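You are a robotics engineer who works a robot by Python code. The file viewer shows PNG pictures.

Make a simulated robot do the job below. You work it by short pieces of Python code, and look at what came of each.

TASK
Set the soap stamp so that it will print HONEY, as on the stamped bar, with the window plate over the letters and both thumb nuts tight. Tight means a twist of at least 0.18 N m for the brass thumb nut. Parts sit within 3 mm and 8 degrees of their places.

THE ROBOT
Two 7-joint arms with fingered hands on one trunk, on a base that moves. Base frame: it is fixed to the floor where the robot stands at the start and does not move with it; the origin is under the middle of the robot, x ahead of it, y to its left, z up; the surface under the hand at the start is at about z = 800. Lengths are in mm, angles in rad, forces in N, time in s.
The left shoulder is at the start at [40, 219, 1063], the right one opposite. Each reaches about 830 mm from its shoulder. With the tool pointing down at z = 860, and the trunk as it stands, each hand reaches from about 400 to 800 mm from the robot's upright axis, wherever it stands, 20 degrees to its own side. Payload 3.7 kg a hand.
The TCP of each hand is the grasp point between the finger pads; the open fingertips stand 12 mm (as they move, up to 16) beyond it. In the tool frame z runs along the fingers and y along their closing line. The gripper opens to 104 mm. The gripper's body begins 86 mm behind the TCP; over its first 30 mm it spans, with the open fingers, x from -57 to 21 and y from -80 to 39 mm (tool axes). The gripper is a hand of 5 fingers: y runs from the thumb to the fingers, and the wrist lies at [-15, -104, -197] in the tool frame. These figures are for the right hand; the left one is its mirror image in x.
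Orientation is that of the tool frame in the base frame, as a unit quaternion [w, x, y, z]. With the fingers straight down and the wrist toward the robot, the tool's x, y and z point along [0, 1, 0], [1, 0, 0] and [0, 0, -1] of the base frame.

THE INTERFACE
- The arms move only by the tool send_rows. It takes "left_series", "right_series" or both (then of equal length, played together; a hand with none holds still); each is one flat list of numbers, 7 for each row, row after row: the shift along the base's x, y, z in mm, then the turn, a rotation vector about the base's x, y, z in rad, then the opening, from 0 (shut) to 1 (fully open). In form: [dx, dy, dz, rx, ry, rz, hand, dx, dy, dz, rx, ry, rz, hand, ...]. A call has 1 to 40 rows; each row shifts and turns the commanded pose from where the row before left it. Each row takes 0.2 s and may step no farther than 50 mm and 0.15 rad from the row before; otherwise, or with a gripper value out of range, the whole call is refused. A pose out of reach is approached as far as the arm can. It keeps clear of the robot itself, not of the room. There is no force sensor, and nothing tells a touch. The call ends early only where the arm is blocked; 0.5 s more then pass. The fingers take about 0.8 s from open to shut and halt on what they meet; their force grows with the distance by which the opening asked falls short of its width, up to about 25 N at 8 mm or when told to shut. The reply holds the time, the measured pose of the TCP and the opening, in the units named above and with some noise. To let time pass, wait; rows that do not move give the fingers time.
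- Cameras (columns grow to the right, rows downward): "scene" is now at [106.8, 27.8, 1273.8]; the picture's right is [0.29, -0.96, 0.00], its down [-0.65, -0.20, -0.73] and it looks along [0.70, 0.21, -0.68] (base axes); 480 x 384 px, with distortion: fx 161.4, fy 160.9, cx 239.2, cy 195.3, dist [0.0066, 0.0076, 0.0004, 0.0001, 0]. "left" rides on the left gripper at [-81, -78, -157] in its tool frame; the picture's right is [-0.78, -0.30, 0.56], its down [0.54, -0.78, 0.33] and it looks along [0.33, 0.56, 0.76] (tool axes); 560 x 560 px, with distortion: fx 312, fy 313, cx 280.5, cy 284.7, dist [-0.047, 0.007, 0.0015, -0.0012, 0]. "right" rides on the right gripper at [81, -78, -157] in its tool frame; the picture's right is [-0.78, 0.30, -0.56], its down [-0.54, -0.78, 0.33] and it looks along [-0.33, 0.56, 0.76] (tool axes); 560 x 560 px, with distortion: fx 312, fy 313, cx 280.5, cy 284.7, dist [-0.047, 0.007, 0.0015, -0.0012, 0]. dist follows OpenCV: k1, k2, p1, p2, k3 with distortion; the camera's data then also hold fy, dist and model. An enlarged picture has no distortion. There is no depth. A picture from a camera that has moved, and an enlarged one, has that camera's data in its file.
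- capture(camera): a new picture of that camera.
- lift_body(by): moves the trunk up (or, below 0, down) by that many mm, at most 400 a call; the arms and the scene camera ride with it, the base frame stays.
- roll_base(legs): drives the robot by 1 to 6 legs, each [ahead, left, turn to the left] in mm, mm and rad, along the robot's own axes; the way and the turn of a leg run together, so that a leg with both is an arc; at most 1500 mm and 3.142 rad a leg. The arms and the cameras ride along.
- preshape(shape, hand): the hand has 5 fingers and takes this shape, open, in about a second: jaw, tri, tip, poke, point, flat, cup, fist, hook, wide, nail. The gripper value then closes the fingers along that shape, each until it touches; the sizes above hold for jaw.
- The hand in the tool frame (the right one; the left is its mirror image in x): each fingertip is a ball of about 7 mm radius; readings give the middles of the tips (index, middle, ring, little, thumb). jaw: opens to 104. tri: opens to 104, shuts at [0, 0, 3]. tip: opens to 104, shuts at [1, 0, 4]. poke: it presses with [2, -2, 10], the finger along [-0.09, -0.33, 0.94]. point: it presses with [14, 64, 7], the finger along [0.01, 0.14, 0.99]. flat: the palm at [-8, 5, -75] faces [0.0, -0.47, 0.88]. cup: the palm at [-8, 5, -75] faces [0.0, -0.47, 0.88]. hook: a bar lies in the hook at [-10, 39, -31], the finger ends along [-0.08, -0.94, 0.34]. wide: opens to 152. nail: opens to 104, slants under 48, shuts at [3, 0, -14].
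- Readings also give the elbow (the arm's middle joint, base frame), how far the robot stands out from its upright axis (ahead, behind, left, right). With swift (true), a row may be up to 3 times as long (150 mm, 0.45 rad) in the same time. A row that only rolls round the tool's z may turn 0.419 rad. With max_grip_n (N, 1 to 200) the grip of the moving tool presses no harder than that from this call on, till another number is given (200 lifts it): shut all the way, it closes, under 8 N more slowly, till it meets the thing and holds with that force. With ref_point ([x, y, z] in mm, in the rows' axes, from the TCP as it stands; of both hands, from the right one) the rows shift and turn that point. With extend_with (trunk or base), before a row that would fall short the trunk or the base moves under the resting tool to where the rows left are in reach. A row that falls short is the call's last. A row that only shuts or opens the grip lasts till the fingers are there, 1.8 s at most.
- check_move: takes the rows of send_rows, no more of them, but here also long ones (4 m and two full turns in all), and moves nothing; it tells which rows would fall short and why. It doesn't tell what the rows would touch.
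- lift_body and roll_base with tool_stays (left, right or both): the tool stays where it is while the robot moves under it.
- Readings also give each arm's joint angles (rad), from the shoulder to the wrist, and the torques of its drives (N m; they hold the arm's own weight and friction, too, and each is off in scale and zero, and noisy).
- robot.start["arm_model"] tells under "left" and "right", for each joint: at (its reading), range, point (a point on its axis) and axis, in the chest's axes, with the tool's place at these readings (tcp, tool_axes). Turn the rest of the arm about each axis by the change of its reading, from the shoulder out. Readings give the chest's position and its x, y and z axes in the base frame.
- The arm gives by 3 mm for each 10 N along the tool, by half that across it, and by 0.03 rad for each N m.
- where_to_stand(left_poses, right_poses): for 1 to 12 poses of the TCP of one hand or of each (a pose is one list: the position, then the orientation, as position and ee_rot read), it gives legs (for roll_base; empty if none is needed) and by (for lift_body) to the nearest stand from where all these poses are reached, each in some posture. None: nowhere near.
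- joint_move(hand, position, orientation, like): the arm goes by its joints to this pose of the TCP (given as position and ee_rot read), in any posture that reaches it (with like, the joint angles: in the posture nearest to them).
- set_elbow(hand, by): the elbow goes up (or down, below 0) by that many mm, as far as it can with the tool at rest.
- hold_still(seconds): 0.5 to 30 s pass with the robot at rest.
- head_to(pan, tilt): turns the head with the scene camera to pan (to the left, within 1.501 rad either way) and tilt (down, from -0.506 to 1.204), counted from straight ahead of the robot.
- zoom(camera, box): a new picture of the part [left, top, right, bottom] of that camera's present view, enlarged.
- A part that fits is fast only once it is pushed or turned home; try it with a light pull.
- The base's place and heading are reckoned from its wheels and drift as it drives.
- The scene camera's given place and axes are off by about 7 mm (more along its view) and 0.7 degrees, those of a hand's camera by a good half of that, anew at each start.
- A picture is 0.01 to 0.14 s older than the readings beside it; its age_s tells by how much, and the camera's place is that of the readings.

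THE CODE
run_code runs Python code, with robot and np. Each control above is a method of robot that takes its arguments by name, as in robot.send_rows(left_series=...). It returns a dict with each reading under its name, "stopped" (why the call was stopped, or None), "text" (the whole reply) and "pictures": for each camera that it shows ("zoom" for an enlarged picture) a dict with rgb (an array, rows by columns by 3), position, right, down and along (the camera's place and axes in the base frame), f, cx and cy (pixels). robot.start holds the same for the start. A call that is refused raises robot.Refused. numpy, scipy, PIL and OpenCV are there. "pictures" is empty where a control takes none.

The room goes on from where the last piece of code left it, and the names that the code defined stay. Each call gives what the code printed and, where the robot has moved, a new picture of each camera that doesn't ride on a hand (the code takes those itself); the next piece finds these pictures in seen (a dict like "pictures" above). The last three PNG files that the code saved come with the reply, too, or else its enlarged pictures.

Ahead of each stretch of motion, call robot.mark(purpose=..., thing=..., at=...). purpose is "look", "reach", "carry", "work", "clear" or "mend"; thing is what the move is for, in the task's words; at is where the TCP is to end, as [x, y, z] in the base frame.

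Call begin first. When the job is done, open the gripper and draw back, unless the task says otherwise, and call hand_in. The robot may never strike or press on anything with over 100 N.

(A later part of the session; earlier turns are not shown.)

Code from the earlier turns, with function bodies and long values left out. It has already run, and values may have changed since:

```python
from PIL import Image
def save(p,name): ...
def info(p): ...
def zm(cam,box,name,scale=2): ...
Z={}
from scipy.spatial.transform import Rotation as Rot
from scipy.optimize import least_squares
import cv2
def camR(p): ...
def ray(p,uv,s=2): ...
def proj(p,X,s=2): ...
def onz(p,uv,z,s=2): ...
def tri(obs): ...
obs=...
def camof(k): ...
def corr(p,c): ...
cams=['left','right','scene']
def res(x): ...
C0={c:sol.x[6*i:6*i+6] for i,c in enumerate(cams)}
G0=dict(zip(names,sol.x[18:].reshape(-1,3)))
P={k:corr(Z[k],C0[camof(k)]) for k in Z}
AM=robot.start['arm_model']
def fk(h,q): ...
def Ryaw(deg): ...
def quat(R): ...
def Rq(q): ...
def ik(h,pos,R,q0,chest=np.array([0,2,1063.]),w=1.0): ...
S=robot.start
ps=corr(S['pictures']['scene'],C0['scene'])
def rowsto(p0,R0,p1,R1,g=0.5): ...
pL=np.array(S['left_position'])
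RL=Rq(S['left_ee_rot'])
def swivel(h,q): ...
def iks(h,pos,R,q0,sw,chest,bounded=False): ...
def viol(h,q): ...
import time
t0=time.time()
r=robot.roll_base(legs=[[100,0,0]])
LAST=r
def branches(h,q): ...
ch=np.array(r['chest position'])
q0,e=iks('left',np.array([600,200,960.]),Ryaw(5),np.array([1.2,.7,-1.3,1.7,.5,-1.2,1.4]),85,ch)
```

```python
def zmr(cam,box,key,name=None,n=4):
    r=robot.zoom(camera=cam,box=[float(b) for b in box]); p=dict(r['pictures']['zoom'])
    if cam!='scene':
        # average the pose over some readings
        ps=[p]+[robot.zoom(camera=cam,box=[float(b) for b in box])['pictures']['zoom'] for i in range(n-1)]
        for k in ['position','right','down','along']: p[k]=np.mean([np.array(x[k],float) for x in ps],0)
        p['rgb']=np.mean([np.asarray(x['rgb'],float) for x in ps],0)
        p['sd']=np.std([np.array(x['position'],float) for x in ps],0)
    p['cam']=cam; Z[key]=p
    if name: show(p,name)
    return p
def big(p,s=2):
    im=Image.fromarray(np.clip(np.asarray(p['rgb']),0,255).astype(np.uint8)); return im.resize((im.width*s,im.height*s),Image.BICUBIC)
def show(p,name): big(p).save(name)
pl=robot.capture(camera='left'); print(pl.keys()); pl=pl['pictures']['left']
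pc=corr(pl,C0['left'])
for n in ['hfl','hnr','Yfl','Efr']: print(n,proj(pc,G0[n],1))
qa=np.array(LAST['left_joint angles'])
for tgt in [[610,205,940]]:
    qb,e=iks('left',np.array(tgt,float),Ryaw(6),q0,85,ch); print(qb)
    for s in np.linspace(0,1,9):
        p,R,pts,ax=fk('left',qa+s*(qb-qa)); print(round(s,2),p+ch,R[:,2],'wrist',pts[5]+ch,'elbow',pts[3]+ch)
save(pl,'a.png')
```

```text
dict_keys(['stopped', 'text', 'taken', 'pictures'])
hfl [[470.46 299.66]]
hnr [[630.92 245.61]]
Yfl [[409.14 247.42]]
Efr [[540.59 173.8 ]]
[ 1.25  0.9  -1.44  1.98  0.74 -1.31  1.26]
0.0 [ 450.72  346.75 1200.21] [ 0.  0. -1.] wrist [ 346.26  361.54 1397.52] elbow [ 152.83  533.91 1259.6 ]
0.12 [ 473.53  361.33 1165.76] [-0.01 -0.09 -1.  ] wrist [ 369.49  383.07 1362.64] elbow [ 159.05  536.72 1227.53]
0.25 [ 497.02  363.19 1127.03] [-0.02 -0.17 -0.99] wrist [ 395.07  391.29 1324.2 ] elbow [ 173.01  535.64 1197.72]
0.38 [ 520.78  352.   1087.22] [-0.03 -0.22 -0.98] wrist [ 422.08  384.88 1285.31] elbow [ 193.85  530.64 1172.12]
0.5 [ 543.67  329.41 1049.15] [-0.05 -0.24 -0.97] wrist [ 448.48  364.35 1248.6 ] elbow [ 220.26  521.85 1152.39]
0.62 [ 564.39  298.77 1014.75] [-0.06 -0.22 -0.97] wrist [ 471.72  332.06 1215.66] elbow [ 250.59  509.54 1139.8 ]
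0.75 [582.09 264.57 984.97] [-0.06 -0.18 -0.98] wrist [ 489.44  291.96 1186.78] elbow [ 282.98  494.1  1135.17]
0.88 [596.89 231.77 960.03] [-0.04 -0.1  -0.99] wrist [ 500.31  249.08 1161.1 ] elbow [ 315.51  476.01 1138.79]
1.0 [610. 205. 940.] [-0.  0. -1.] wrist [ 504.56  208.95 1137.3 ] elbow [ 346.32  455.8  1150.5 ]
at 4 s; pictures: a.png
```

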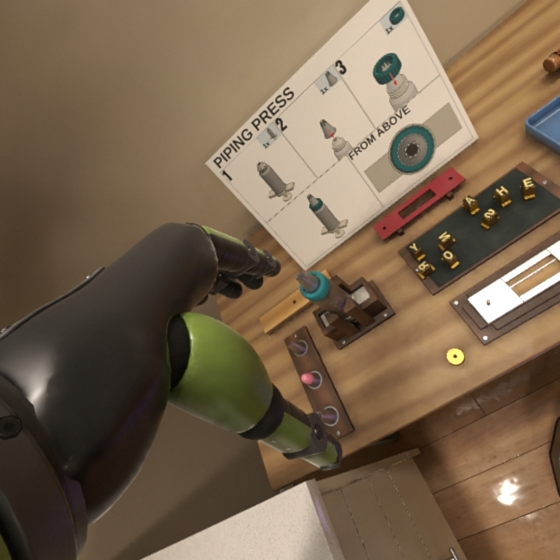

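```python
zmr('left',[400,165,545,310],'L1a'); zmr('left',[435,235,560,375],'L1b'); zmr('left',[370,160,480,270],'L1c')
print(Z['L1a']['sd'])
r=robot.preshape(shape='tip',hand='left'); print(r['left_fingertips'],r['left_gripper_width'])
tgt=[575,175,950]
qb,e=iks('left',np.array(tgt,float),Ryaw(6),q0,85,ch); print(qb,e)
r=robot.joint_move(hand='left',position=tgt,orientation=quat(Ryaw(6)),like=[float(v) for v in qb]); print(r['text']); LAST=r
pl=robot.capture(camera='left')['pictures']['left']; save(pl,'a.png')
show(Z['L1a'],'b.png'); show(Z['L1b'],'c.png')
```

```text
[0. 0. 0.]
[[-0.6, 57.9, 3.0], [9.2, -3.4, -46.0], [25.9, -6.9, -50.4], [36.2, -9.0, -55.9], [-0.1, -59.3, 2.1]] 103.0
[ 1.29  0.87 -1.47  2.11  0.72 -1.43  1.39] 3.299268849888748e-13
t: 9.1
left_position: [577.1, 175.9, 948.9]
left_ee_rot: [0.0, 0.668, 0.744, -0.002]
left_gripper_width: 104.2
left_shape: tip
left_fingertips: [[-0.6, 57.5, 2.2], [8.4, -2.1, -46.4], [25.0, -6.4, -54.3], [37.1, -8.0, -61.7], [-0.3, -60.1, 2.3]]
left_joint angles: [1.227, 0.864, -1.4, 2.108, 0.705, -1.454, 1.358]
left_joint torques: [11.91, 2.17, 6.51, 0.78, -0.57, 0.31, -0.03]
left_elbow: [351.6, 444.6, 1146.8]
right_position: [656.7, -30.7, 1256.4]
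right_ee_rot: [-0.001, 0.707, 0.707, -0.002]
right_gripper_width: 103.9
right_shape: jaw
right_fingertips: [[6.5, 57.9, 2.4], [-10.7, 58.5, 4.1], [-27.4, 58.9, -0.6], [-42.9, 56.6, -19.1], [0.4, -59.1, 2.4]]
right_joint angles: [1.824, 0.229, -1.119, 1.335, -2.039, 1.803, -2.178]
right_joint torques: [15.7, 0.77, 5.37, -0.08, -0.77, -0.3, 0.02]
right_elbow: [441.4, -271.8, 1299.3]
trunk travel left (down, up): [-450.0, 22.0]
robot x, y, heading: [100.9, -1.0, -0.004]
stands out: [633.0, 304.0, 515.0, 348.0]
chest position: [103.1, 1.7, 1214.1]
chest axes: [[1.0, 0.0008, -0.0029], [-0.0008, 1.0, -0.001], [0.0029, 0.001, 1.0]]
head pan, tilt: [0.291, 0.745]
at 9 s; pictures: scene, a.png, b.png, c.png
```

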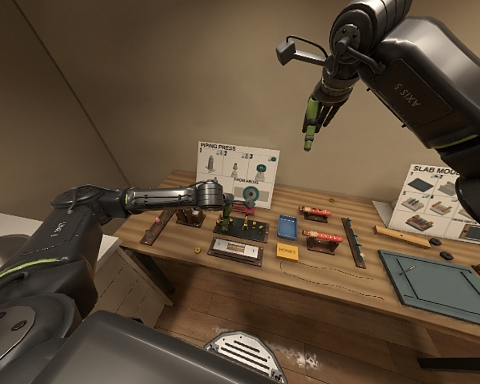

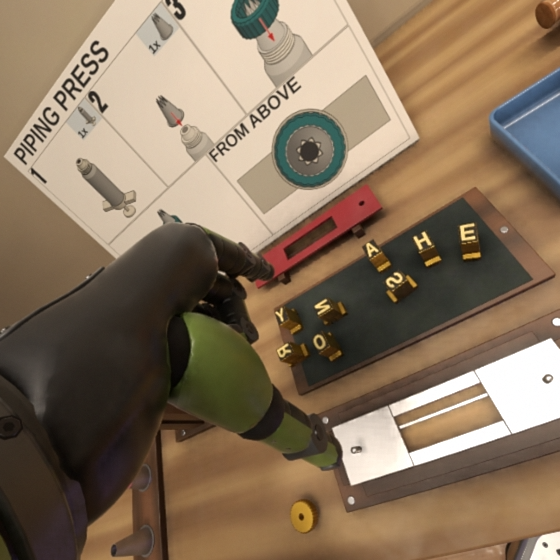

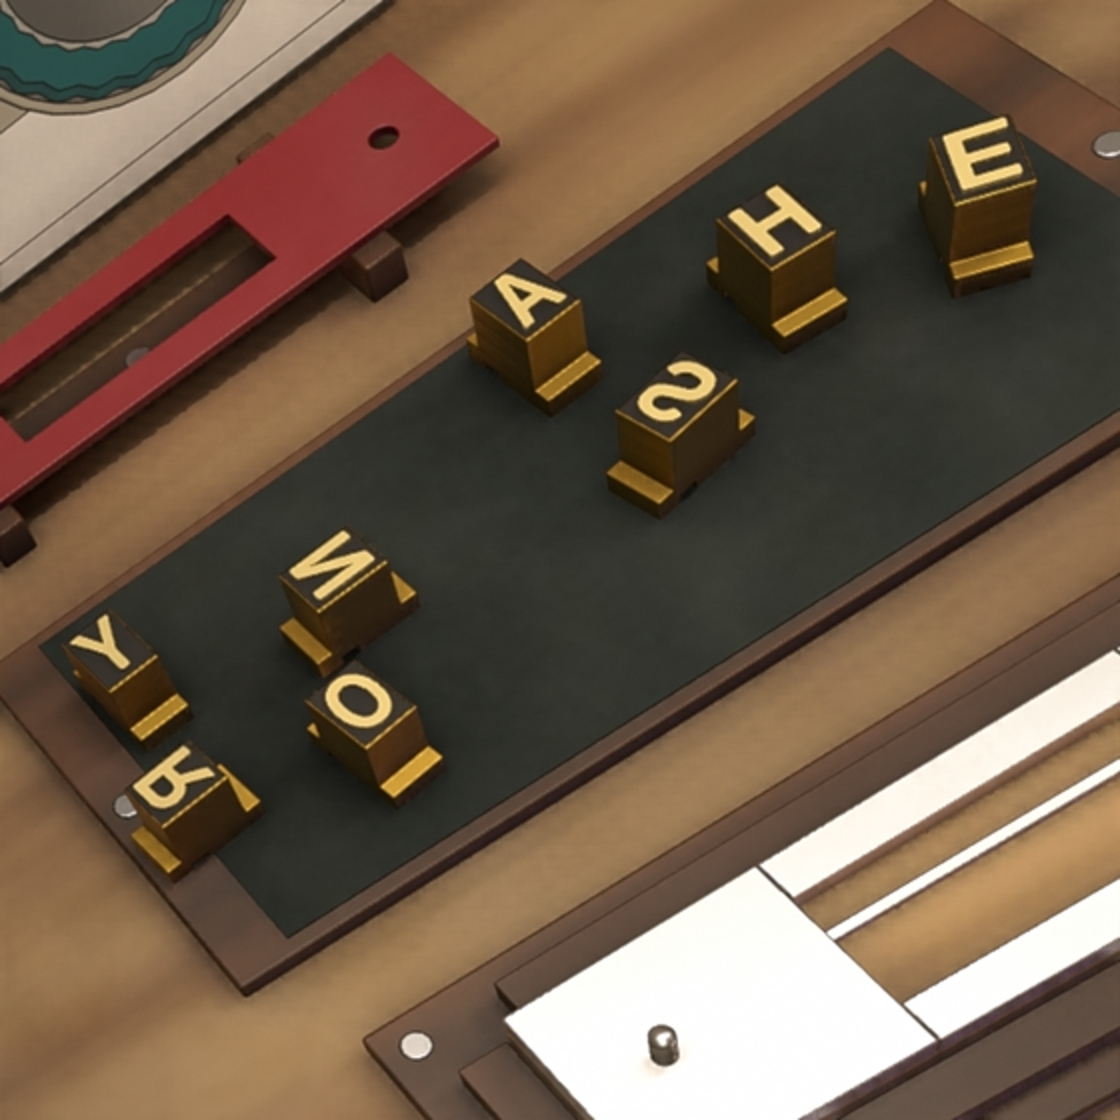

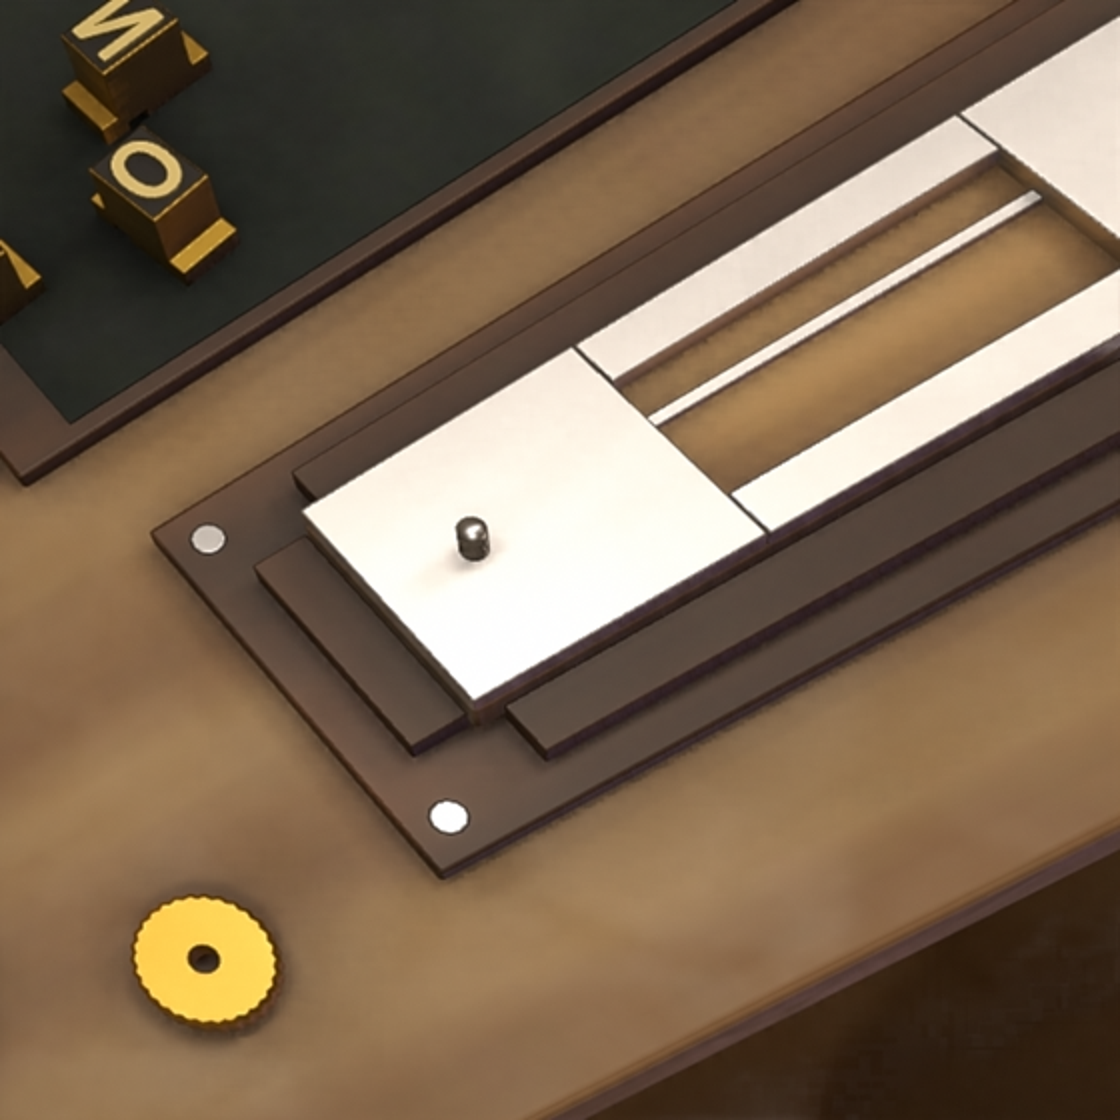

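```python
zmr('left',[265,275,365,375],'L2a','a.png',n=1); zmr('left',[355,195,515,355],'L2b','b.png',n=1); zmr('left',[325,330,525,530],'L2c','c.png',n=1)
print(info(Z['L2a']))
r=robot.capture(camera='left'); print(r['text'])
```

```text
{'position': [506.8, 88.3, 1106.5], 'right': [-0.2114, -0.805, -0.5543], 'down': [-0.832, 0.4459, -0.3302], 'along': [0.5129, 0.3913, -0.7641], 'f': 1736.2, 'cx': 86.2, 'cy': 54.9, 'age_s': 0.047, 'rgb': (560, 560, 3), 'sd': [0.0, 0.0, 0.0], 'cam': 'left'}
taken
at 9 s; pictures: a.png, b.png, c.png
```

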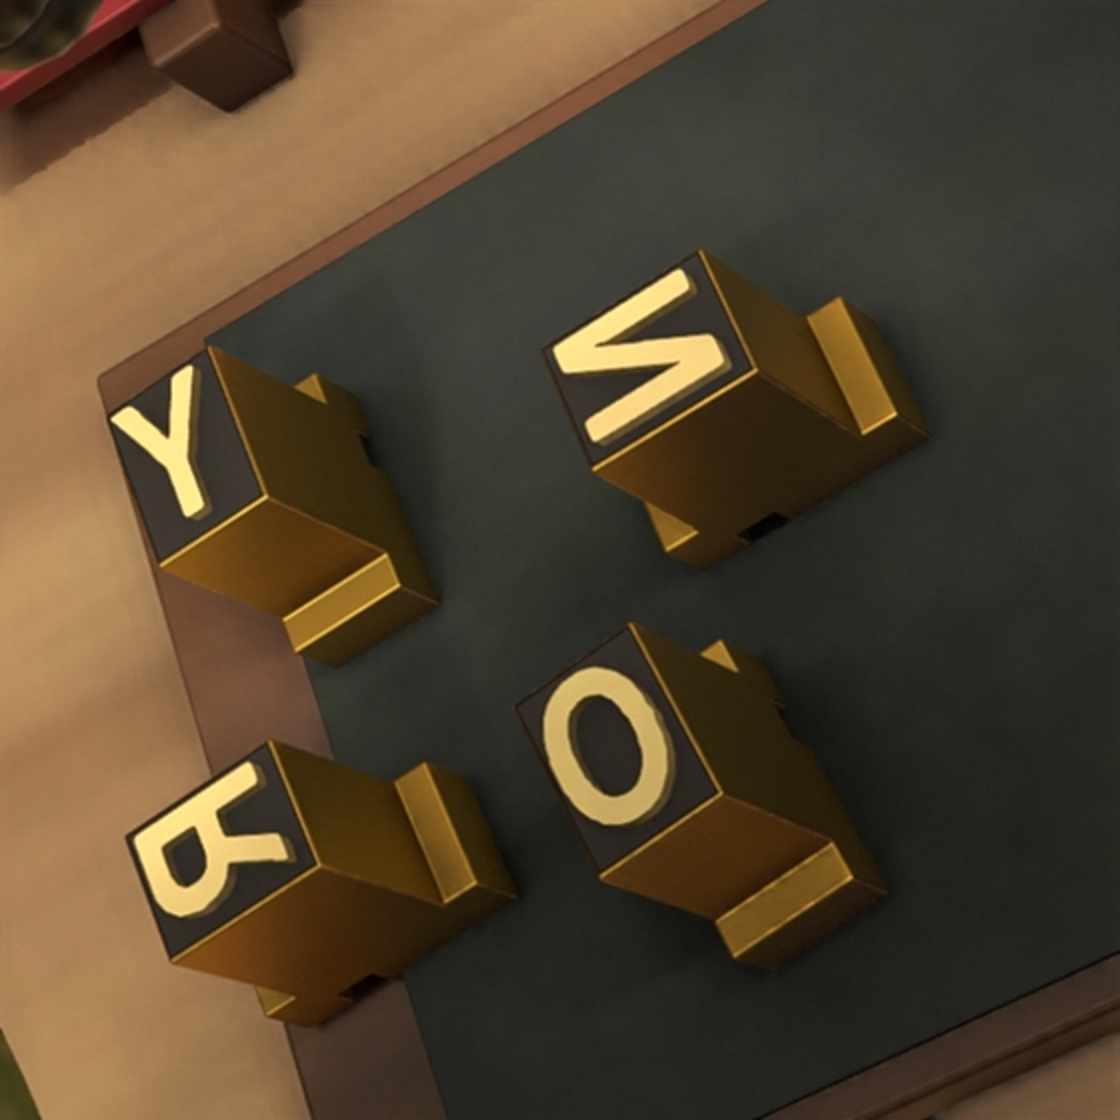

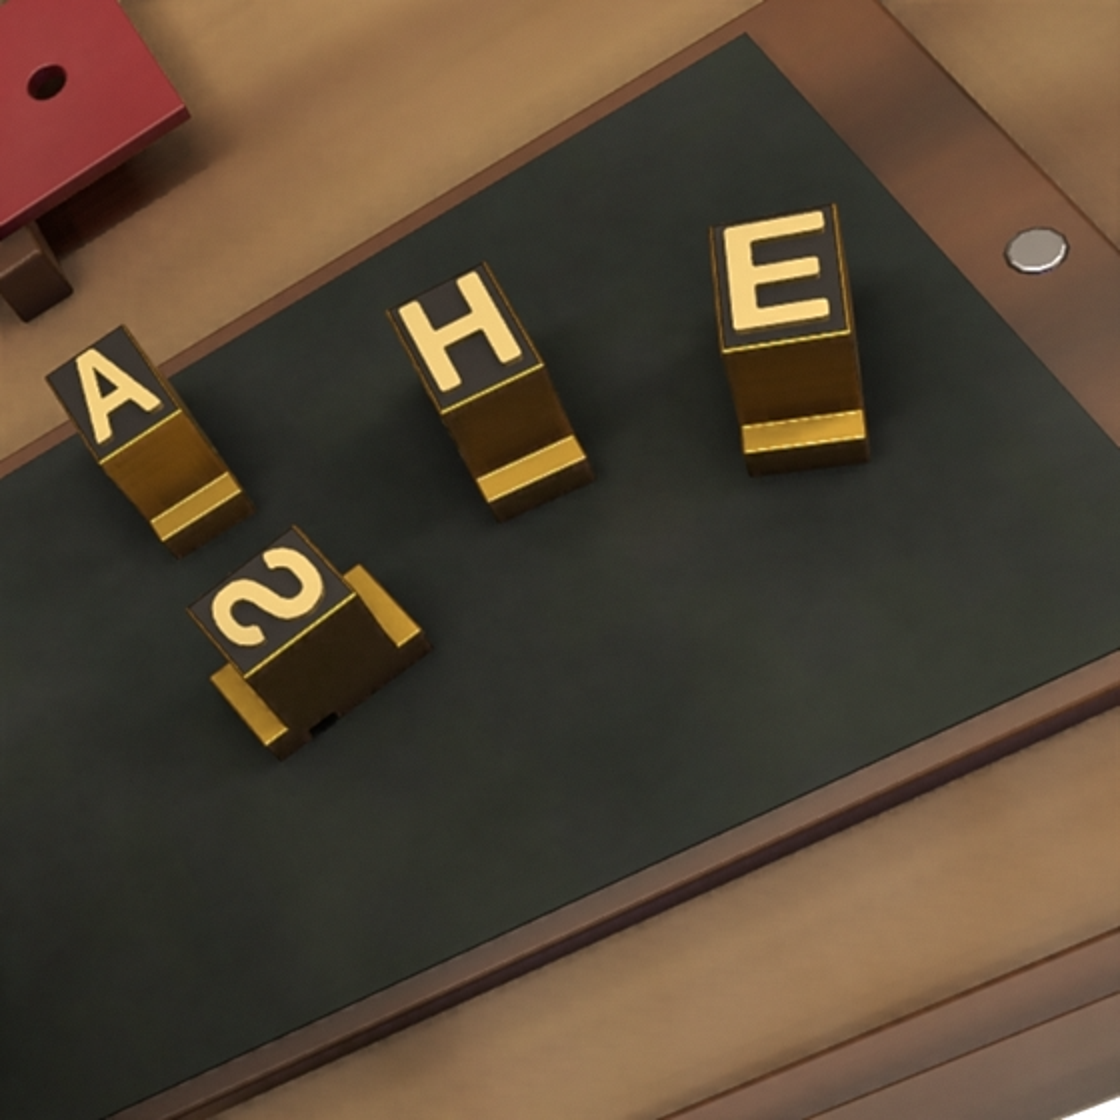

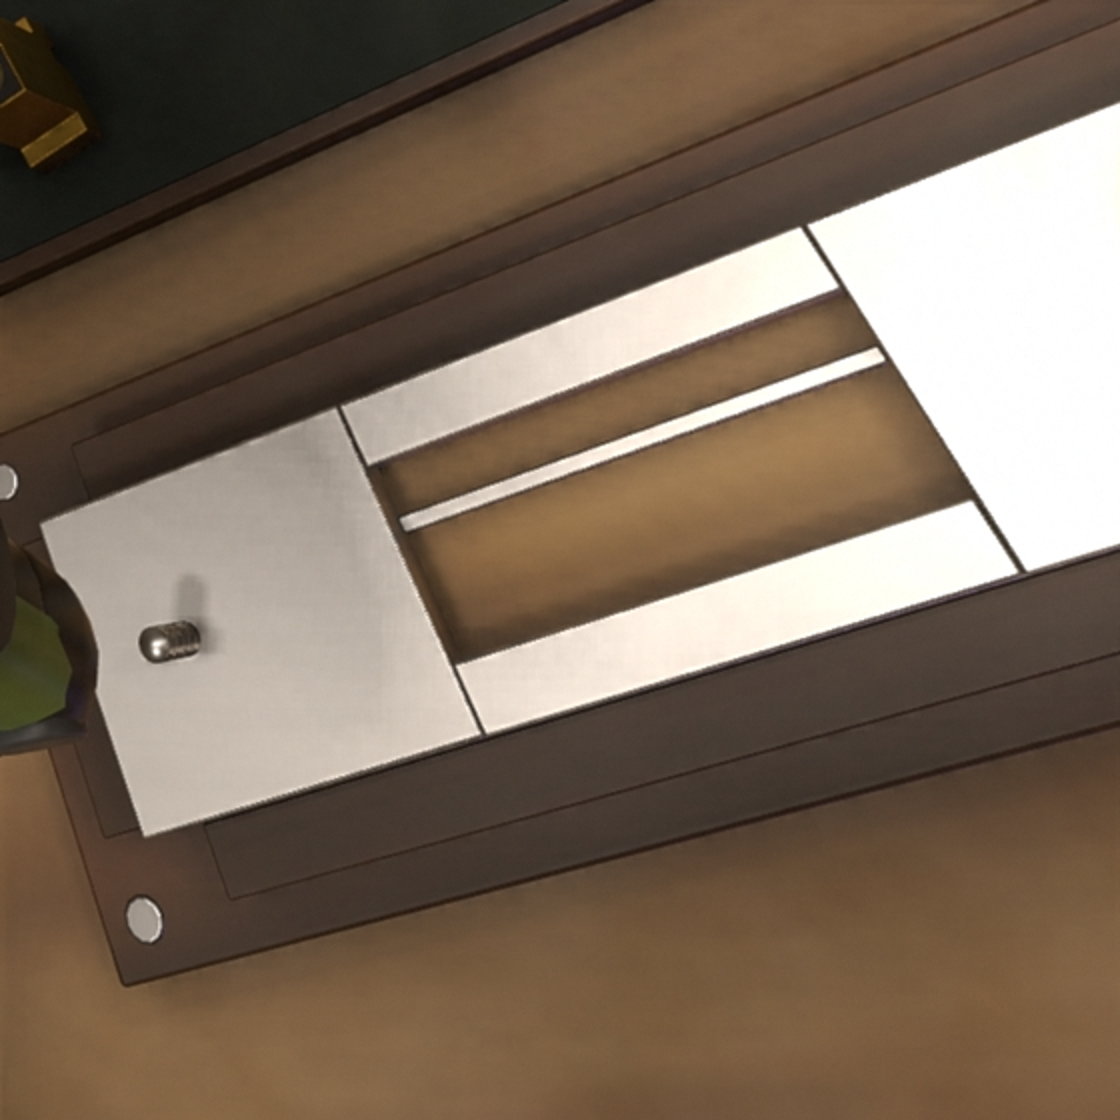

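```python
def add(key,d):
    for n,uv in d.items():
        obs.setdefault(n,[]); obs[n]=[o for o in obs[n] if o[0]!=key]+[(key,uv)]
add('L1a',dict(Efl=(929,138),Efr=(1012,115),Enr=(1036,180),Enl=(954,205),Hfl=(714,223),Hfr=(783,182),Hnr=(836,230),Hnl=(771,267),Nfl=(279,577),Nfr=(347,527),Nnr=(388,563),Nnl=(320,612),Ofl=(305,699),Ofr=(357,660),Onr=(416,707),Onl=(364,749),Yfl=(63,649),Yfr=(111,610),Ynr=(158,656),Ynl=(108,692),mfr=(888,47),mnl=(288,937),hfl=(506,1019),sfl=(795,897),snl=(906,1005),rfl=(416,1046),pfr=(389,52),pnr=(499,138),phr=(384,138),wfr=(230,214),wnr=(275,258),wnl=(25,441)))
add('L1b',dict(hfl=(303,512),hnl=(473,702),sfl=(615,381),snl=(732,495),sfr=(1000,151),rfl=(208,539),rnl=(449,817),nut1=(204,959),mnl=(71,423)))
add('L2a',dict(Yfl=(109,416),Yfr=(210,346),Ynr=(267,497),Ynl=(162,566),Nfl=(542,349),Nfr=(701,250),Nnr=(756,371),Nnl=(594,469),Ofl=(514,707),Ofr=(632,622),Onr=(722,793),Onl=(602,878)))
add('L2b',dict(Hfl=(386,309),Hfr=(486,261),Hnr=(544,365),Hnl=(441,414),Efl=(709,227),Efr=(836,204),Enr=(850,332),Enl=(722,350),riv=(1036,250),mfr=(746,33),phr=(46,82),pnr=(189,109)))
add('L2c',dict(hfl=(41,523),hnl=(144,836),sfl=(368,466),snl=(456,666),sfr=(840,288),snr=(974,500),rnl=(144,919)))
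add('L_ON',dict(Onl=(726,608),Ynl=(256,591)))
def camof(k): return Z[k].get('cam') or ('left' if k.startswith('L_') else 'right' if k.startswith('R_') else 'scene')
def poseid(k): return (camof(k),)+tuple(np.round(Z[k]['position'],2))
STAND0={k for k in Z if 'cam' not in Z[k]}
FLAT=[[l+c for l in 'HENOY' for c in ['fl','fr','nr','nl']],['hfl','hnl','hfr','hnr','sfl','snl','sfr','snr'],['pfl','pnl','pfr','pnr','phl','phr','wfl','wnl','wfr','wnr'],['rfl','rnl','rfr','rnr'],['mfr','mnr','mnl']]
def shiftp(p,b):
    R=Rot.from_rotvec([0,0,b[2]]).as_matrix(); q=dict(p); c=np.array([600,130,0.])
    q['position']=R@(np.array(p['position'])-c)+c+[b[0],b[1],0]
    for k in ['right','down','along']: q[k]=R@np.array(p[k])
    return q
def bundle(G,verbose=True):
    names=[n for n in obs if len(obs[n])>=2]
    keys=sorted({k for n in names for k,_ in obs[n]}); pids=sorted({poseid(k) for k in keys})
    X0=np.array([G[n] if n in G else tri([(Z[k],uv) for k,uv in obs[n]])[0] for n in names])
    by={k:([i for i,n in enumerate(names) for kk,uv in obs[n] if kk==k],np.array([uv for n in names for kk,uv in obs[n] if kk==k],float)) for k in keys}
    npz=len(pids); o=21+6*npz
    def views(x):
        C={c:x[6*i:6*i+6] for i,c in enumerate(cams)}; V={}
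        for k in keys:
            j=pids.index(poseid(k)); p=corr(Z[k],C[camof(k)]+x[21+6*j:27+6*j])
            V[k]=shiftp(p,x[18:21]) if k in STAND0 else p
        return C,V
    def res(x):
        C,V=views(x); X=x[o:].reshape(-1,3); r=[]
        for k in keys: r.append(((proj(V[k],X[by[k][0]])-by[k][1])/1.2).ravel())
        for c,s,sz in zip(cams,[.6,.6,1],[1,1,3]): r+= [C[c][:3]/(4*s*np.array([1,1,sz])),C[c][3:]/(0.008*s)]
        r.append(x[18:21]/[4,4,.005]); N=x[21:o].reshape(-1,6); r.append((N/[.5,.5,.5,.0015,.0015,.0015]).ravel())
        for grp in FLAT:
            z=X[[names.index(n) for n in grp if n in names],2]; r.append((z-z.mean())/.15)
        return np.concatenate(r)
    sol=least_squares(res,np.r_[np.zeros(o),X0.ravel()],loss='soft_l1',x_scale='jac',max_nfev=30)
    C,V=views(sol.x); G=dict(zip(names,sol.x[o:].reshape(-1,3)))
    cov=np.linalg.inv(sol.jac.T@sol.jac); sd=np.sqrt(np.diag(cov))
    if verbose:
        for i,c in enumerate(cams): print(c,C[c][:3],np.degrees(C[c][3:]),'sd',sd[6*i:6*i+3],np.degrees(sd[6*i+3:6*i+6]))
        print('base',sol.x[18:21],'rms',np.sqrt(np.mean(sol.fun**2)),'pt sd',sd[o:o+3])
        for j,pid in enumerate(pids): print(pid[0],np.array(pid[1:]),sol.x[21+6*j:24+6*j],np.degrees(sol.x[24+6*j:27+6*j]))
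    return C,V,G
t0=time.time(); C,V,G=bundle(G0); print(time.time()-t0)
def letter(l,G):
    a,b,c,d=[G[l+k] for k in ['fl','fr','nr','nl']]; cen=(a+b+c+d)/4; u=(a+b-c-d)/2; v=(a+d-b-c)/2
    ang=np.degrees(np.arctan2(u[1]-v[0],u[0]+v[1])); return cen,ang,np.linalg.norm(u),np.linalg.norm(v)
for l in ['Y','E','N','O','H','s','h','p','w']: print(l,*letter(l,G))
print(G['nut1'],G['mfr'],G['phl'],G['phr'])
```

```text
left [-1.12 -1.46  0.63] [-0.03 -0.38 -0.12] sd [1.95 2.   1.83] [0.14 0.11 0.14]
right [-0.77  2.33 -0.17] [-0.06 -0.2  -0.1 ] sd [1.87 2.2  1.79] [0.15 0.18 0.17]
scene [ -0.33  -0.16 -19.06] [-0.05  0.68 -0.28] sd [2.16 2.22 2.29] [0.15 0.18 0.15]
base [-0.75 -0.67  0.  ] rms 0.7729968414384898 pt sd [2.25 2.07 2.1 ]
left [ 270.9  267.8 1205.8] [0.08 0.   0.18] [ 0.02  0.02 -0.04]
left [ 373.2  267.7 1355. ] [-0.14  0.01  0.03] [-0.03  0.01  0.07]
left [ 506.8   88.3 1106.5] [ 0.02 -0.07 -0.19] [ 0.   -0.06 -0.03]
right [ 479.2   49.7 1262.7] [-0.03  0.07 -0.01] [-0.01 -0.02 -0.01]
scene [ 106.8   27.8 1273.8] [-0.01 -0.   -0.02] [-0.    0.01 -0.01]
20.709792613983154
Y [652.64 235.44 841.34] 7.867235936808593 17.487623482901768 12.961527649743484
E [642.95  45.57 841.31] -21.634402902217424 17.412730212280987 13.119507917767704
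N [640.38 187.54 841.32] 6.35426251292743 13.119680092839726 17.43720106046275
O [608.34 200.9  841.35] 11.489536481733897 17.445734643366944 13.165364976970297
H [655.34  78.93 841.33] -1.2961177739969296 17.450980631467175 13.162900404497561
s [517.87 125.25 832.57] 3.825173825209146 27.676876617273926 69.9445434792517
h [517.91 125.28 832.57] 3.852319595103204 45.07629666397939 179.51826410357185
p [740.11 185.24 821.65] 3.710181905479138 39.85284206375553 175.97844409068838
w [740.5  185.21 821.67] 3.9428631662821463 19.25795785868708 71.99350092427143
[471.99 277.68 815.07] [695.32  26.64 811.17] [735.89 257.54 821.67] [745.29 113.36 821.73]
at 9 s; pictures: none, as the robot has not moved
```

```python
from PIL import ImageDraw
MOUNT={'left':np.array([-81,-78,-157.]),'right':np.array([81,-78,-157.])}
def toolpose(r,h='left'): return np.array(r[h+'_position'],float),Rq(r[h+'_ee_rot'])
# mount rotation from the pictures at hand
p,R=toolpose(LAST); MR={}
MR['left']=R.T@camR(Z['L2a']); print(MR['left'].T, R.T@(Z['L2a']['position']-p))
p0,R0=toolpose(S); print((R0.T@camR(Z['L_HE'])).T, R0.T@(np.array(Z['L_HE']['position'])-p0))
np.set_printoptions(precision=4); print(MR['left'].T); print((R0.T@camR(Z['L_HE'])).T); np.set_printoptions(precision=2)
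def circ(dr,p,X,rad,col,n=None):
    o=np.array(p['position']); d=(X-o)/np.linalg.norm(X-o) if n is None else np.array(n,float)
    a=np.cross(d,[0.3,0.2,1]); a/=np.linalg.norm(a); b=np.cross(d,a)
    uv=proj(p,[X+rad*(a*np.cos(t)+b*np.sin(t)) for t in np.linspace(0,2*np.pi,49)]); dr.line([tuple(x) for x in uv],fill=col,width=1)
for key,box,i,nm in [('tipI',[225,220,325,320],0,'a.png'),('tipT',[270,400,370,500],4,'b.png')]:
    pz=corr(zmr('left',box,key,n=1),C['left']); im=big(pz); im=im.point(lambda v:int(255*(v/255)**.6)); dr=ImageDraw.Draw(im)
    X=p+R@np.array(LAST['left_fingertips'][i]); circ(dr,pz,X,7,(255,0,0)); im.save(nm)
for pos in [[518,126,860]]:
  for sg in [1,-1]:
    rows=rowsto(p,R,pos,Ryaw(0))+[0,0,0,0,0,sg*np.radians(15),.5]*18
    r=robot.check_move(left_series=[float(v) for v in rows]); print(sg,r['text'][:400])
```

```text
[[-0.78 -0.29  0.56]
 [ 0.53 -0.78  0.33]
 [ 0.34  0.55  0.76]] [ -79.97  -79.77 -157.15]
[[-0.78 -0.3   0.56]
 [ 0.54 -0.78  0.33]
 [ 0.34  0.56  0.76]] [ -81.46  -78.83 -157.45]
[[-0.7762 -0.295   0.5572]
 [ 0.5335 -0.7783  0.3311]
 [ 0.3361  0.5542  0.7615]]
[[-0.7751 -0.295   0.5587]
 [ 0.5351 -0.7768  0.3321]
 [ 0.336   0.5564  0.76  ]]
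1 left hand would fall short: row 8, 9, 10, 11, 12, 13, 14, 15, 16, 17, 18, 19 (row 8: joint 6, 7 at its end (1 is at the shoulder); short by 1.0 mm and 0.192 rad; another posture of the arm reaches the last pose; with extend_with the robot looks for a place from which the rows are in reach)
left fingertips at the last pose, as now bent (base frame): [[515.0, 67.0, 859.0], [525.0, 128.0, 908.0], [54
-1 left hand would fall short: row 18, 19 (row 18: joint 7 at its end (1 is at the shoulder); short by 2.0 mm and 0.157 rad; another posture of the arm reaches the last pose; with extend_with the robot looks for a place from which the rows are in reach)
left fingertips at the last pose, as now bent (base frame): [[517.0, 183.0, 859.0], [507.0, 122.0, 908.0], [491.0, 118.0, 916.0], [480.0, 117.0, 922.
at 9 s; pictures: scene, a.png, b.png
```

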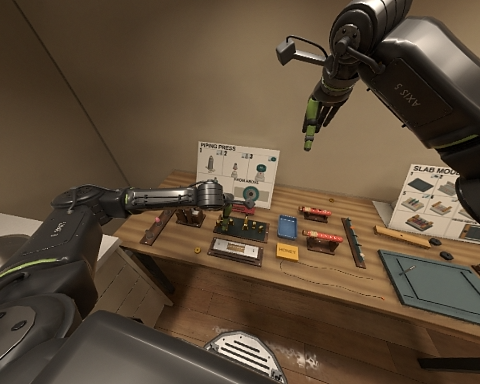

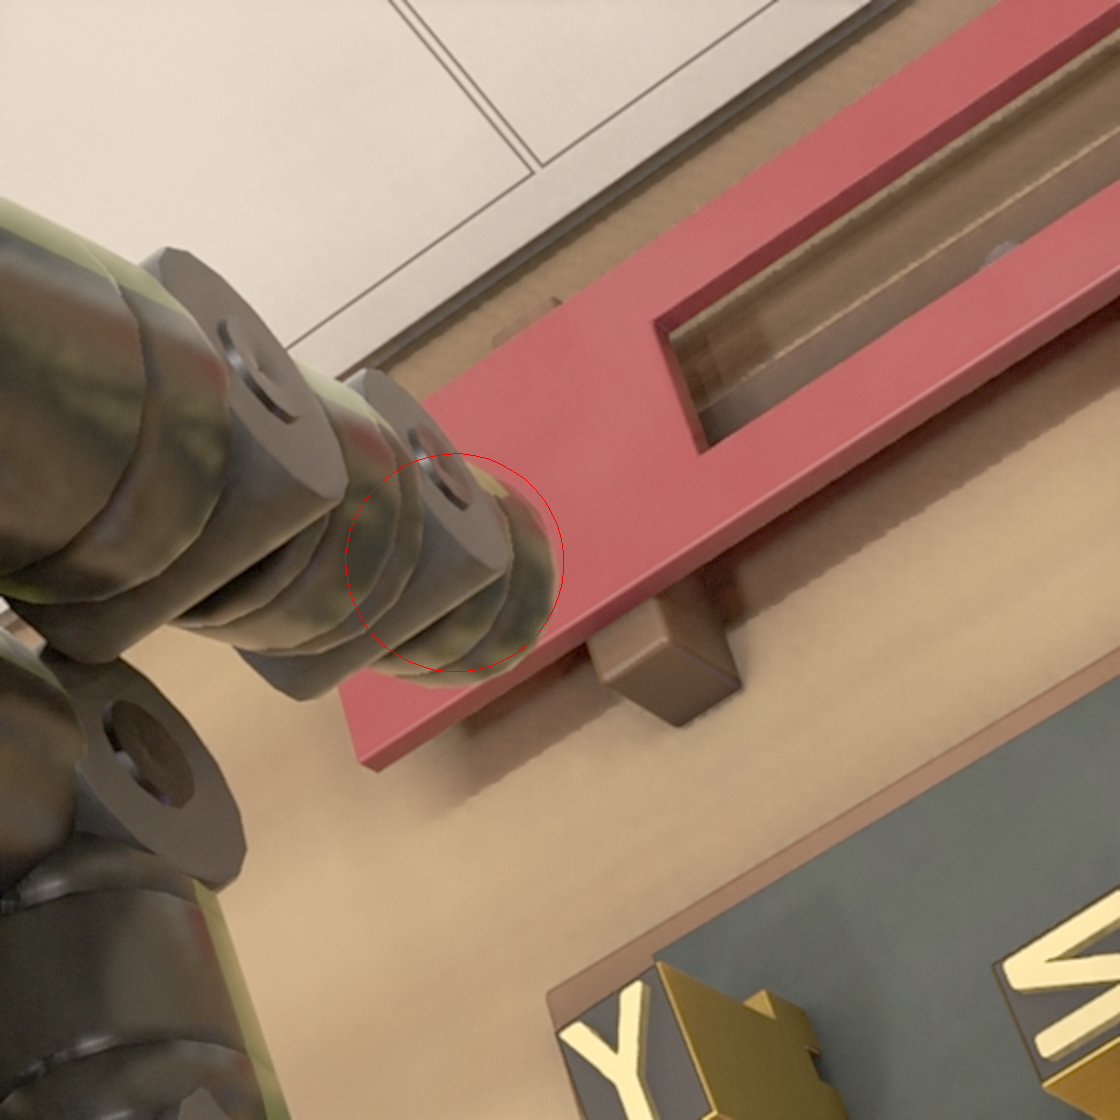

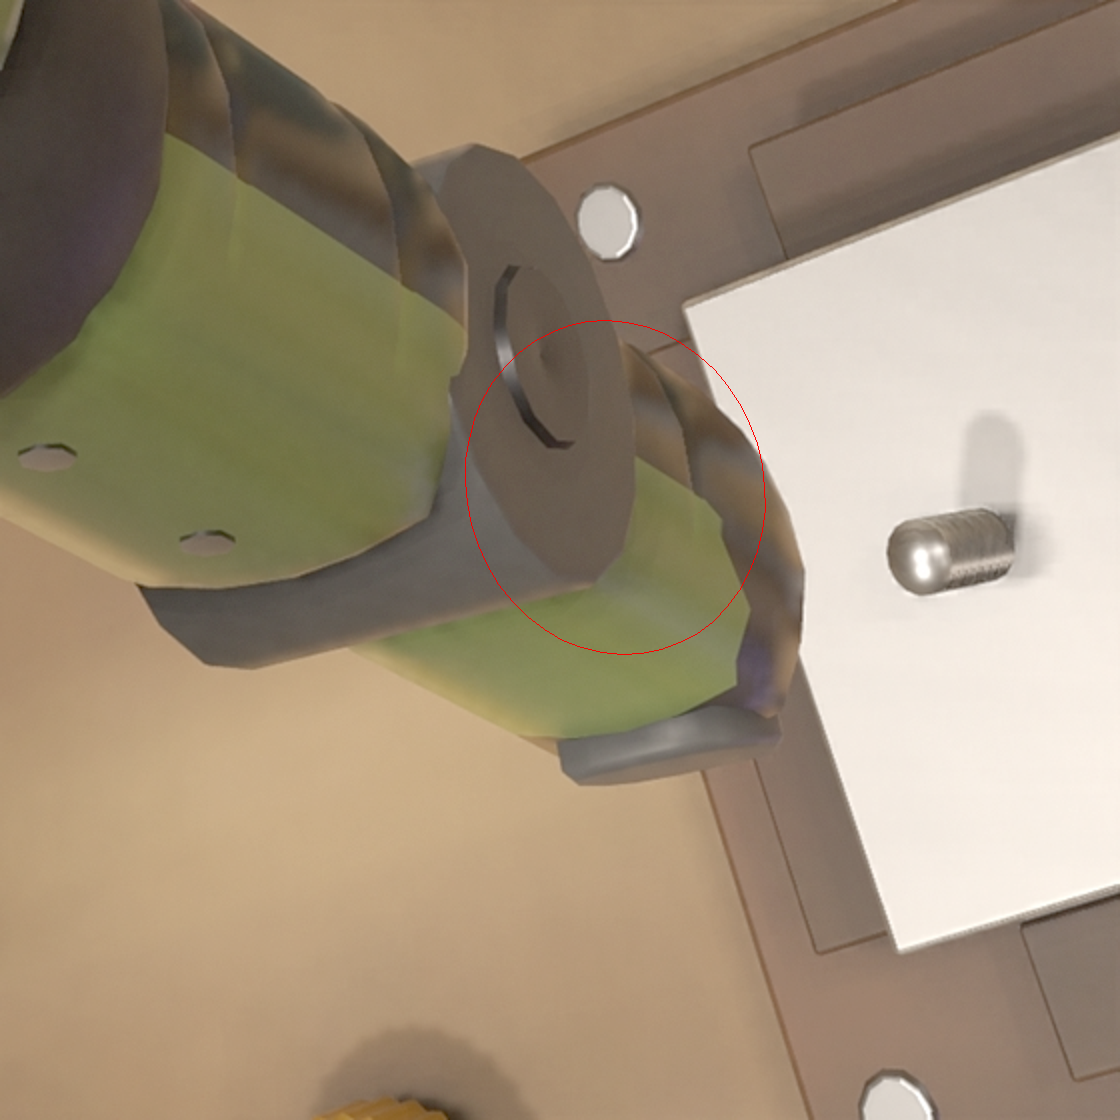

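```python
Rc=[onz(V['L2a'],uv,841.3) for uv in [(125,837),(272,740),(321,865),(173,963)]]; print('R',np.array(Rc))
PAIRS={'left':[(toolpose(S),Z['L_HE']),(toolpose(LAST),Z['L2a'])],'right':[(toolpose(S,'right'),Z['R_HE'])]}
def mount(h):
    Rm=Rot.from_matrix([R.T@camR(c) for (p,R),c in PAIRS[h]]).mean().as_matrix()
    t=np.mean([R.T@(np.array(c['position'])-p) for (p,R),c in PAIRS[h]],0); return t,Rm
def yawof(R): return np.degrees(np.arctan2(R[1,1],R[0,1]))
CMD={'left':[np.array([575,175,950.]),Ryaw(6),1.0],'right':[np.array(LAST['right_position'],float),Ryaw(0),1.0]}
YAW={'left':6.,'right':0.}
def Rof(yaw,tilt=(0,0)): return Rot.from_rotvec([tilt[0],tilt[1],0]).as_matrix()@Ryaw(yaw)
def send(h,poses,**kw):
    """poses: list of (p,R,g), absolute commanded"""
    global LAST
    rows=[]; p0,R0,g0=CMD[h]
    for p,R,g in poses:
        rows+=list(np.array(p)-p0)+list(Rot.from_matrix(R@R0.T).as_rotvec())+[g]; p0,R0=np.array(p,float),R
    rows=[float(v) for v in rows]
    if kw.pop('check',False):
        print(robot.check_move(**{h+'_series':rows})['text'][:420]); return
    r=robot.send_rows(**{h+'_series':rows},**kw); CMD[h]=[p0,R0,poses[-1][2]]; LAST=r
    if r['stopped'] or 'short' in r['text'] or 'block' in r['text']: print('!!',r['stopped'],r['text'][:500])
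    return r
def path(h,wps,vmax=35,wmax=0.14,roll=0.36):
    """wps: list of dict(p,yaw,g,v); polyline in (p,yaw,g), sampled per leg with eased ends"""
    p0=CMD[h][0].copy(); y0=YAW[h]; g0=CMD[h][2]; out=[]
    for w in wps:
        p1=np.array(w.get('p',p0),float); y1=w.get('yaw',y0); g1=w.get('g',g0); v=w.get('v',vmax)
        d=np.linalg.norm(p1-p0); wm=roll if d<1e-6 else wmax
        n=w.get('n') or max(1,int(np.ceil(max(d/v,abs(np.radians(y1-y0))/wm)-1e-9)))
        for i in range(1,n+1):
            s=i/n; out.append((p0+s*(p1-p0),y0+s*(y1-y0),g0+s*(g1-g0)))
        p0,y0,g0=p1,y1,g1
    return out
def go(h,wps,check=False,**kw):
    pts=path(h,wps); r=None
    for i in range(0,len(pts),40):
        r=send(h,[(p,Ryaw(y),g) for p,y,g in pts[i:i+40]],check=check,**kw)
        if check: return
        YAW[h]=pts[i:i+40][-1][1]
        if r['stopped']: break
    return r
def state(h='left',pair=True):
    c=robot.capture(camera=h)['pictures'][h]
    if pair: PAIRS[h].append((toolpose(LAST,h),{k:c[k] for k in ['position','right','down','along']}))
    t,Rm=mount(h); R=camR(c)@Rm.T; p=np.array(c['position'])-R@t
    print(h,'t',LAST['t'],'cmd',CMD[h][0],round(YAW[h],2),'| cam-derived',p,round(yawof(R),2),'tilt',np.degrees(R[:2,2]),'| read',LAST[h+'_position'],'w',LAST[h+'_gripper_width'],'tips',LAST[h+'_fingertips'][0],LAST[h+'_fingertips'][4])
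    return p,R,c
def zat(cam,X,half,key,name=None,c=None):
    c=c or robot.capture(camera=cam)['pictures'][cam]; cc=corr(c,C[cam]); v=(np.array(X,float)-cc['position'])@camR(cc)
    uv=cv2.projectPoints(v.reshape(1,3),np.zeros(3),np.zeros(3),np.array([[c['f'],0,c['cx']],[0,c['fy'],c['cy']],[0,0,1.]]),np.array(c['dist'],float))[0].ravel()
    H,W=np.asarray(c['rgb']).shape[:2]; hx=half*W/H
    x0=min(max(uv[0]-hx,0),W-2*hx); y0=min(max(uv[1]-half,0),H-2*half)
    p=zmr(cam,[x0,y0,x0+2*hx,y0+2*half],key,name,n=1); V[key]=corr(p,C[cam]); return V[key]
robot.mark(purpose='reach',thing='letter Y',at=[652.6,235.4,837])
go('left',[dict(p=[640,226,895],yaw=7.9,g=.35,n=4),dict(p=[652.6,235.4,866],g=.25,n=3)])
p,R,c=state(); save(c,'a.png')
zat('left',[640,235,850],70,'L3a','b.png'); zat('scene',[635,235,865],26,'S3','c.png')
```

```text
R [[619.5  251.05 841.3 ]
 [622.22 233.49 841.3 ]
 [609.37 231.58 841.3 ]
 [606.44 248.82 841.3 ]]
left t 11.7 cmd [652.6 235.4 866. ] 7.9 | cam-derived [653.69 235.48 864.93] 7.81 tilt [-0.27 -0.17] | read [653.6, 235.7, 865.7] w 28.0 tips [-0.4, 20.0, 5.0] [0.0, -21.6, 3.1]
at 12 s; pictures: scene, a.png, b.png, c.png
```

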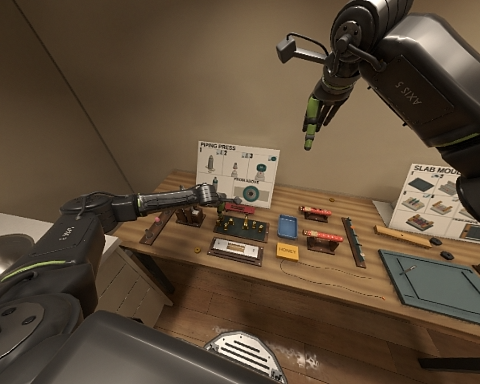

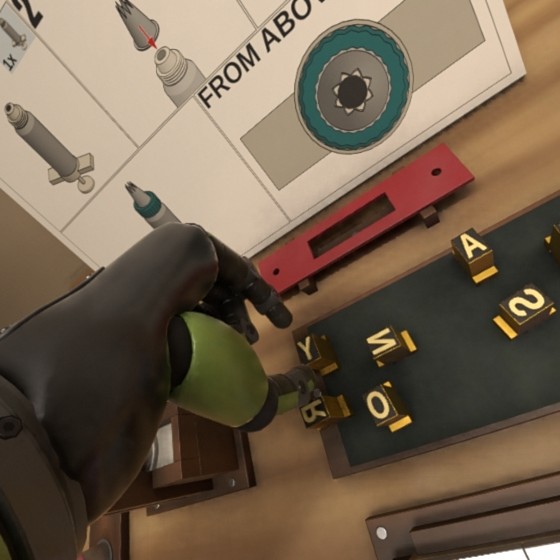

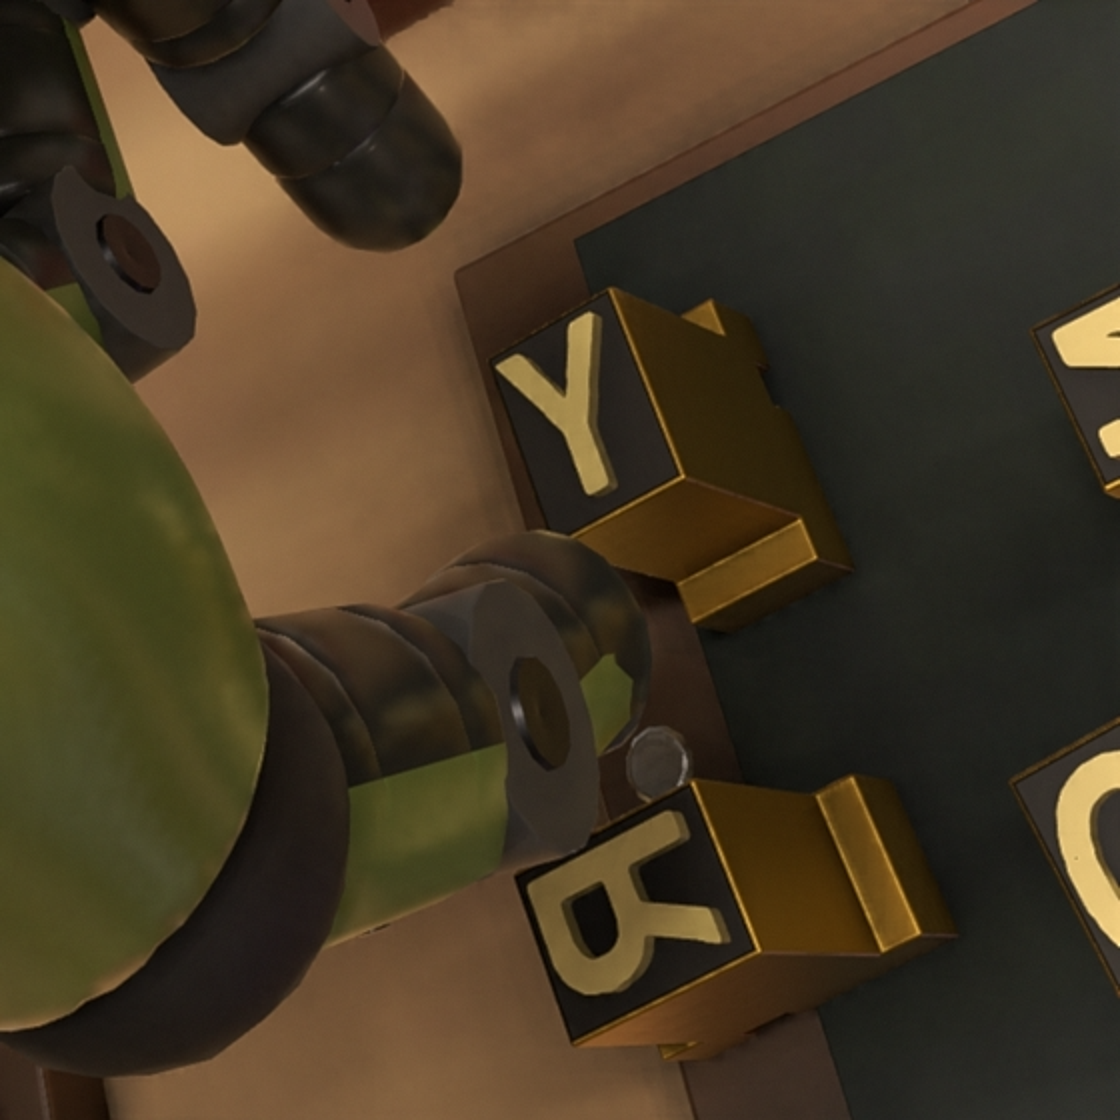

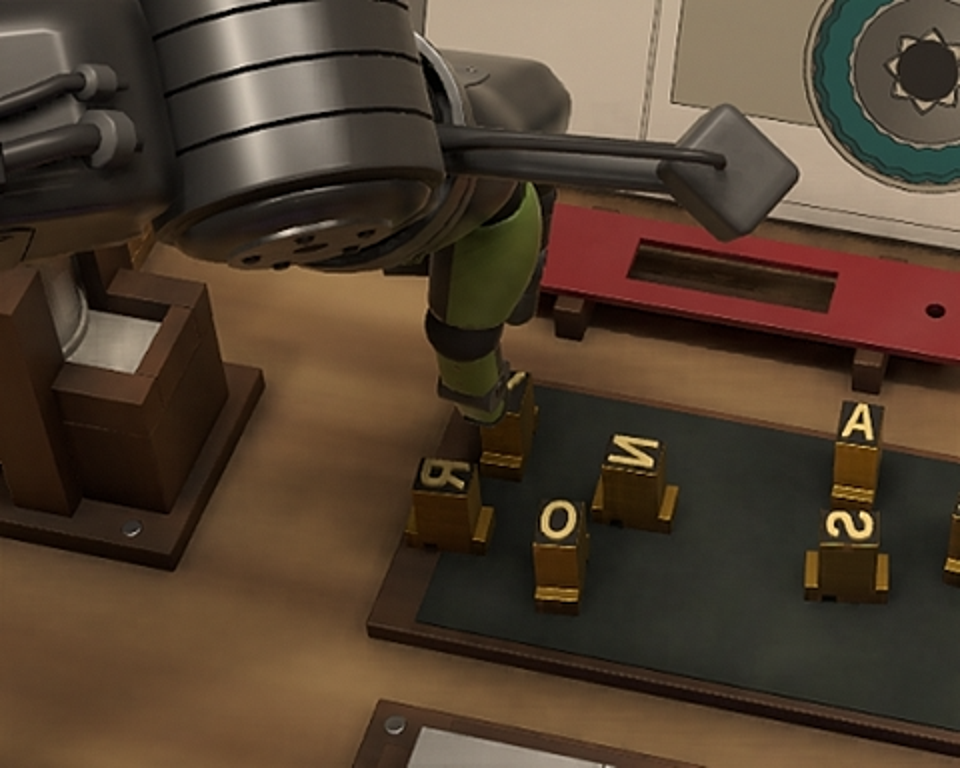

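```python
add('L3a',dict(Yfl=(490,361),Yfr=(612,288),Ynr=(684,478),Nfl=(1032,329),Nnl=(1107,490),Ofl=(1011,781)))
pz=V['L3a']
for n in ['Yfl','Yfr','Ynr','Nfl','Ofl']: print(n,proj(pz,G[n]))
def ontool(pz,uv,p,R,ax,val):
    o,d=ray(pz,uv); o=R.T@(o-p); d=R.T@d; return o+d*(val-o[ax])/d[ax]
print('index ball',ontool(pz,(378,165),p,R,0,-0.4)); print('thumb ball',ontool(pz,(543,645),p,R,0,0))
for x in [-7,-9,-11]: print('thumb DIP disc',ontool(pz,(540,713),p,R,0,x))
print('thumb MCP',ontool(pz,(130,850),p,R,0,0))
im=big(pz).point(lambda v:int(255*(v/255)**.6)); dr=ImageDraw.Draw(im)
for i in [0,4]:
    circ(dr,pz,p+R@np.array(LAST['left_fingertips'][i]),7,(255,0,0))
im.save('a.png')
ps_=zat('scene',[630,235,875],20,'S3b'); im=big(ps_).point(lambda v:int(255*(v/255)**.7)); dr=ImageDraw.Draw(im)
for i in [0,4]: circ(dr,ps_,p+R@np.array(LAST['left_fingertips'][i]),7,(255,0,0))
for l in 'YNO':
    uv=proj(ps_,[G[l+k] for k in ['fl','fr','nr','nl','fl']]); dr.line([tuple(x) for x in uv],fill=(0,255,255))
im.save('b.png')
cr=robot.capture(camera='right')['pictures']['right']; save(cr,'c.png')
```

```text
Yfl [[476.83 366.49]]
Yfr [[597.69 294.28]]
Ynr [[669.92 481.17]]
Nfl [[1014.8   336.87]]
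Ofl [[993.07 787.7 ]]
index ball [-0.4  18.67  4.09]
thumb ball [  0.   -22.98   4.47]
thumb DIP disc [ -7.   -32.78 -13.27]
thumb DIP disc [ -9.   -33.99 -17.2 ]
thumb DIP disc [-11.   -35.21 -21.12]
thumb MCP [  0.   -40.4  -49.66]
at 12 s; pictures: a.png, b.png, c.png
```

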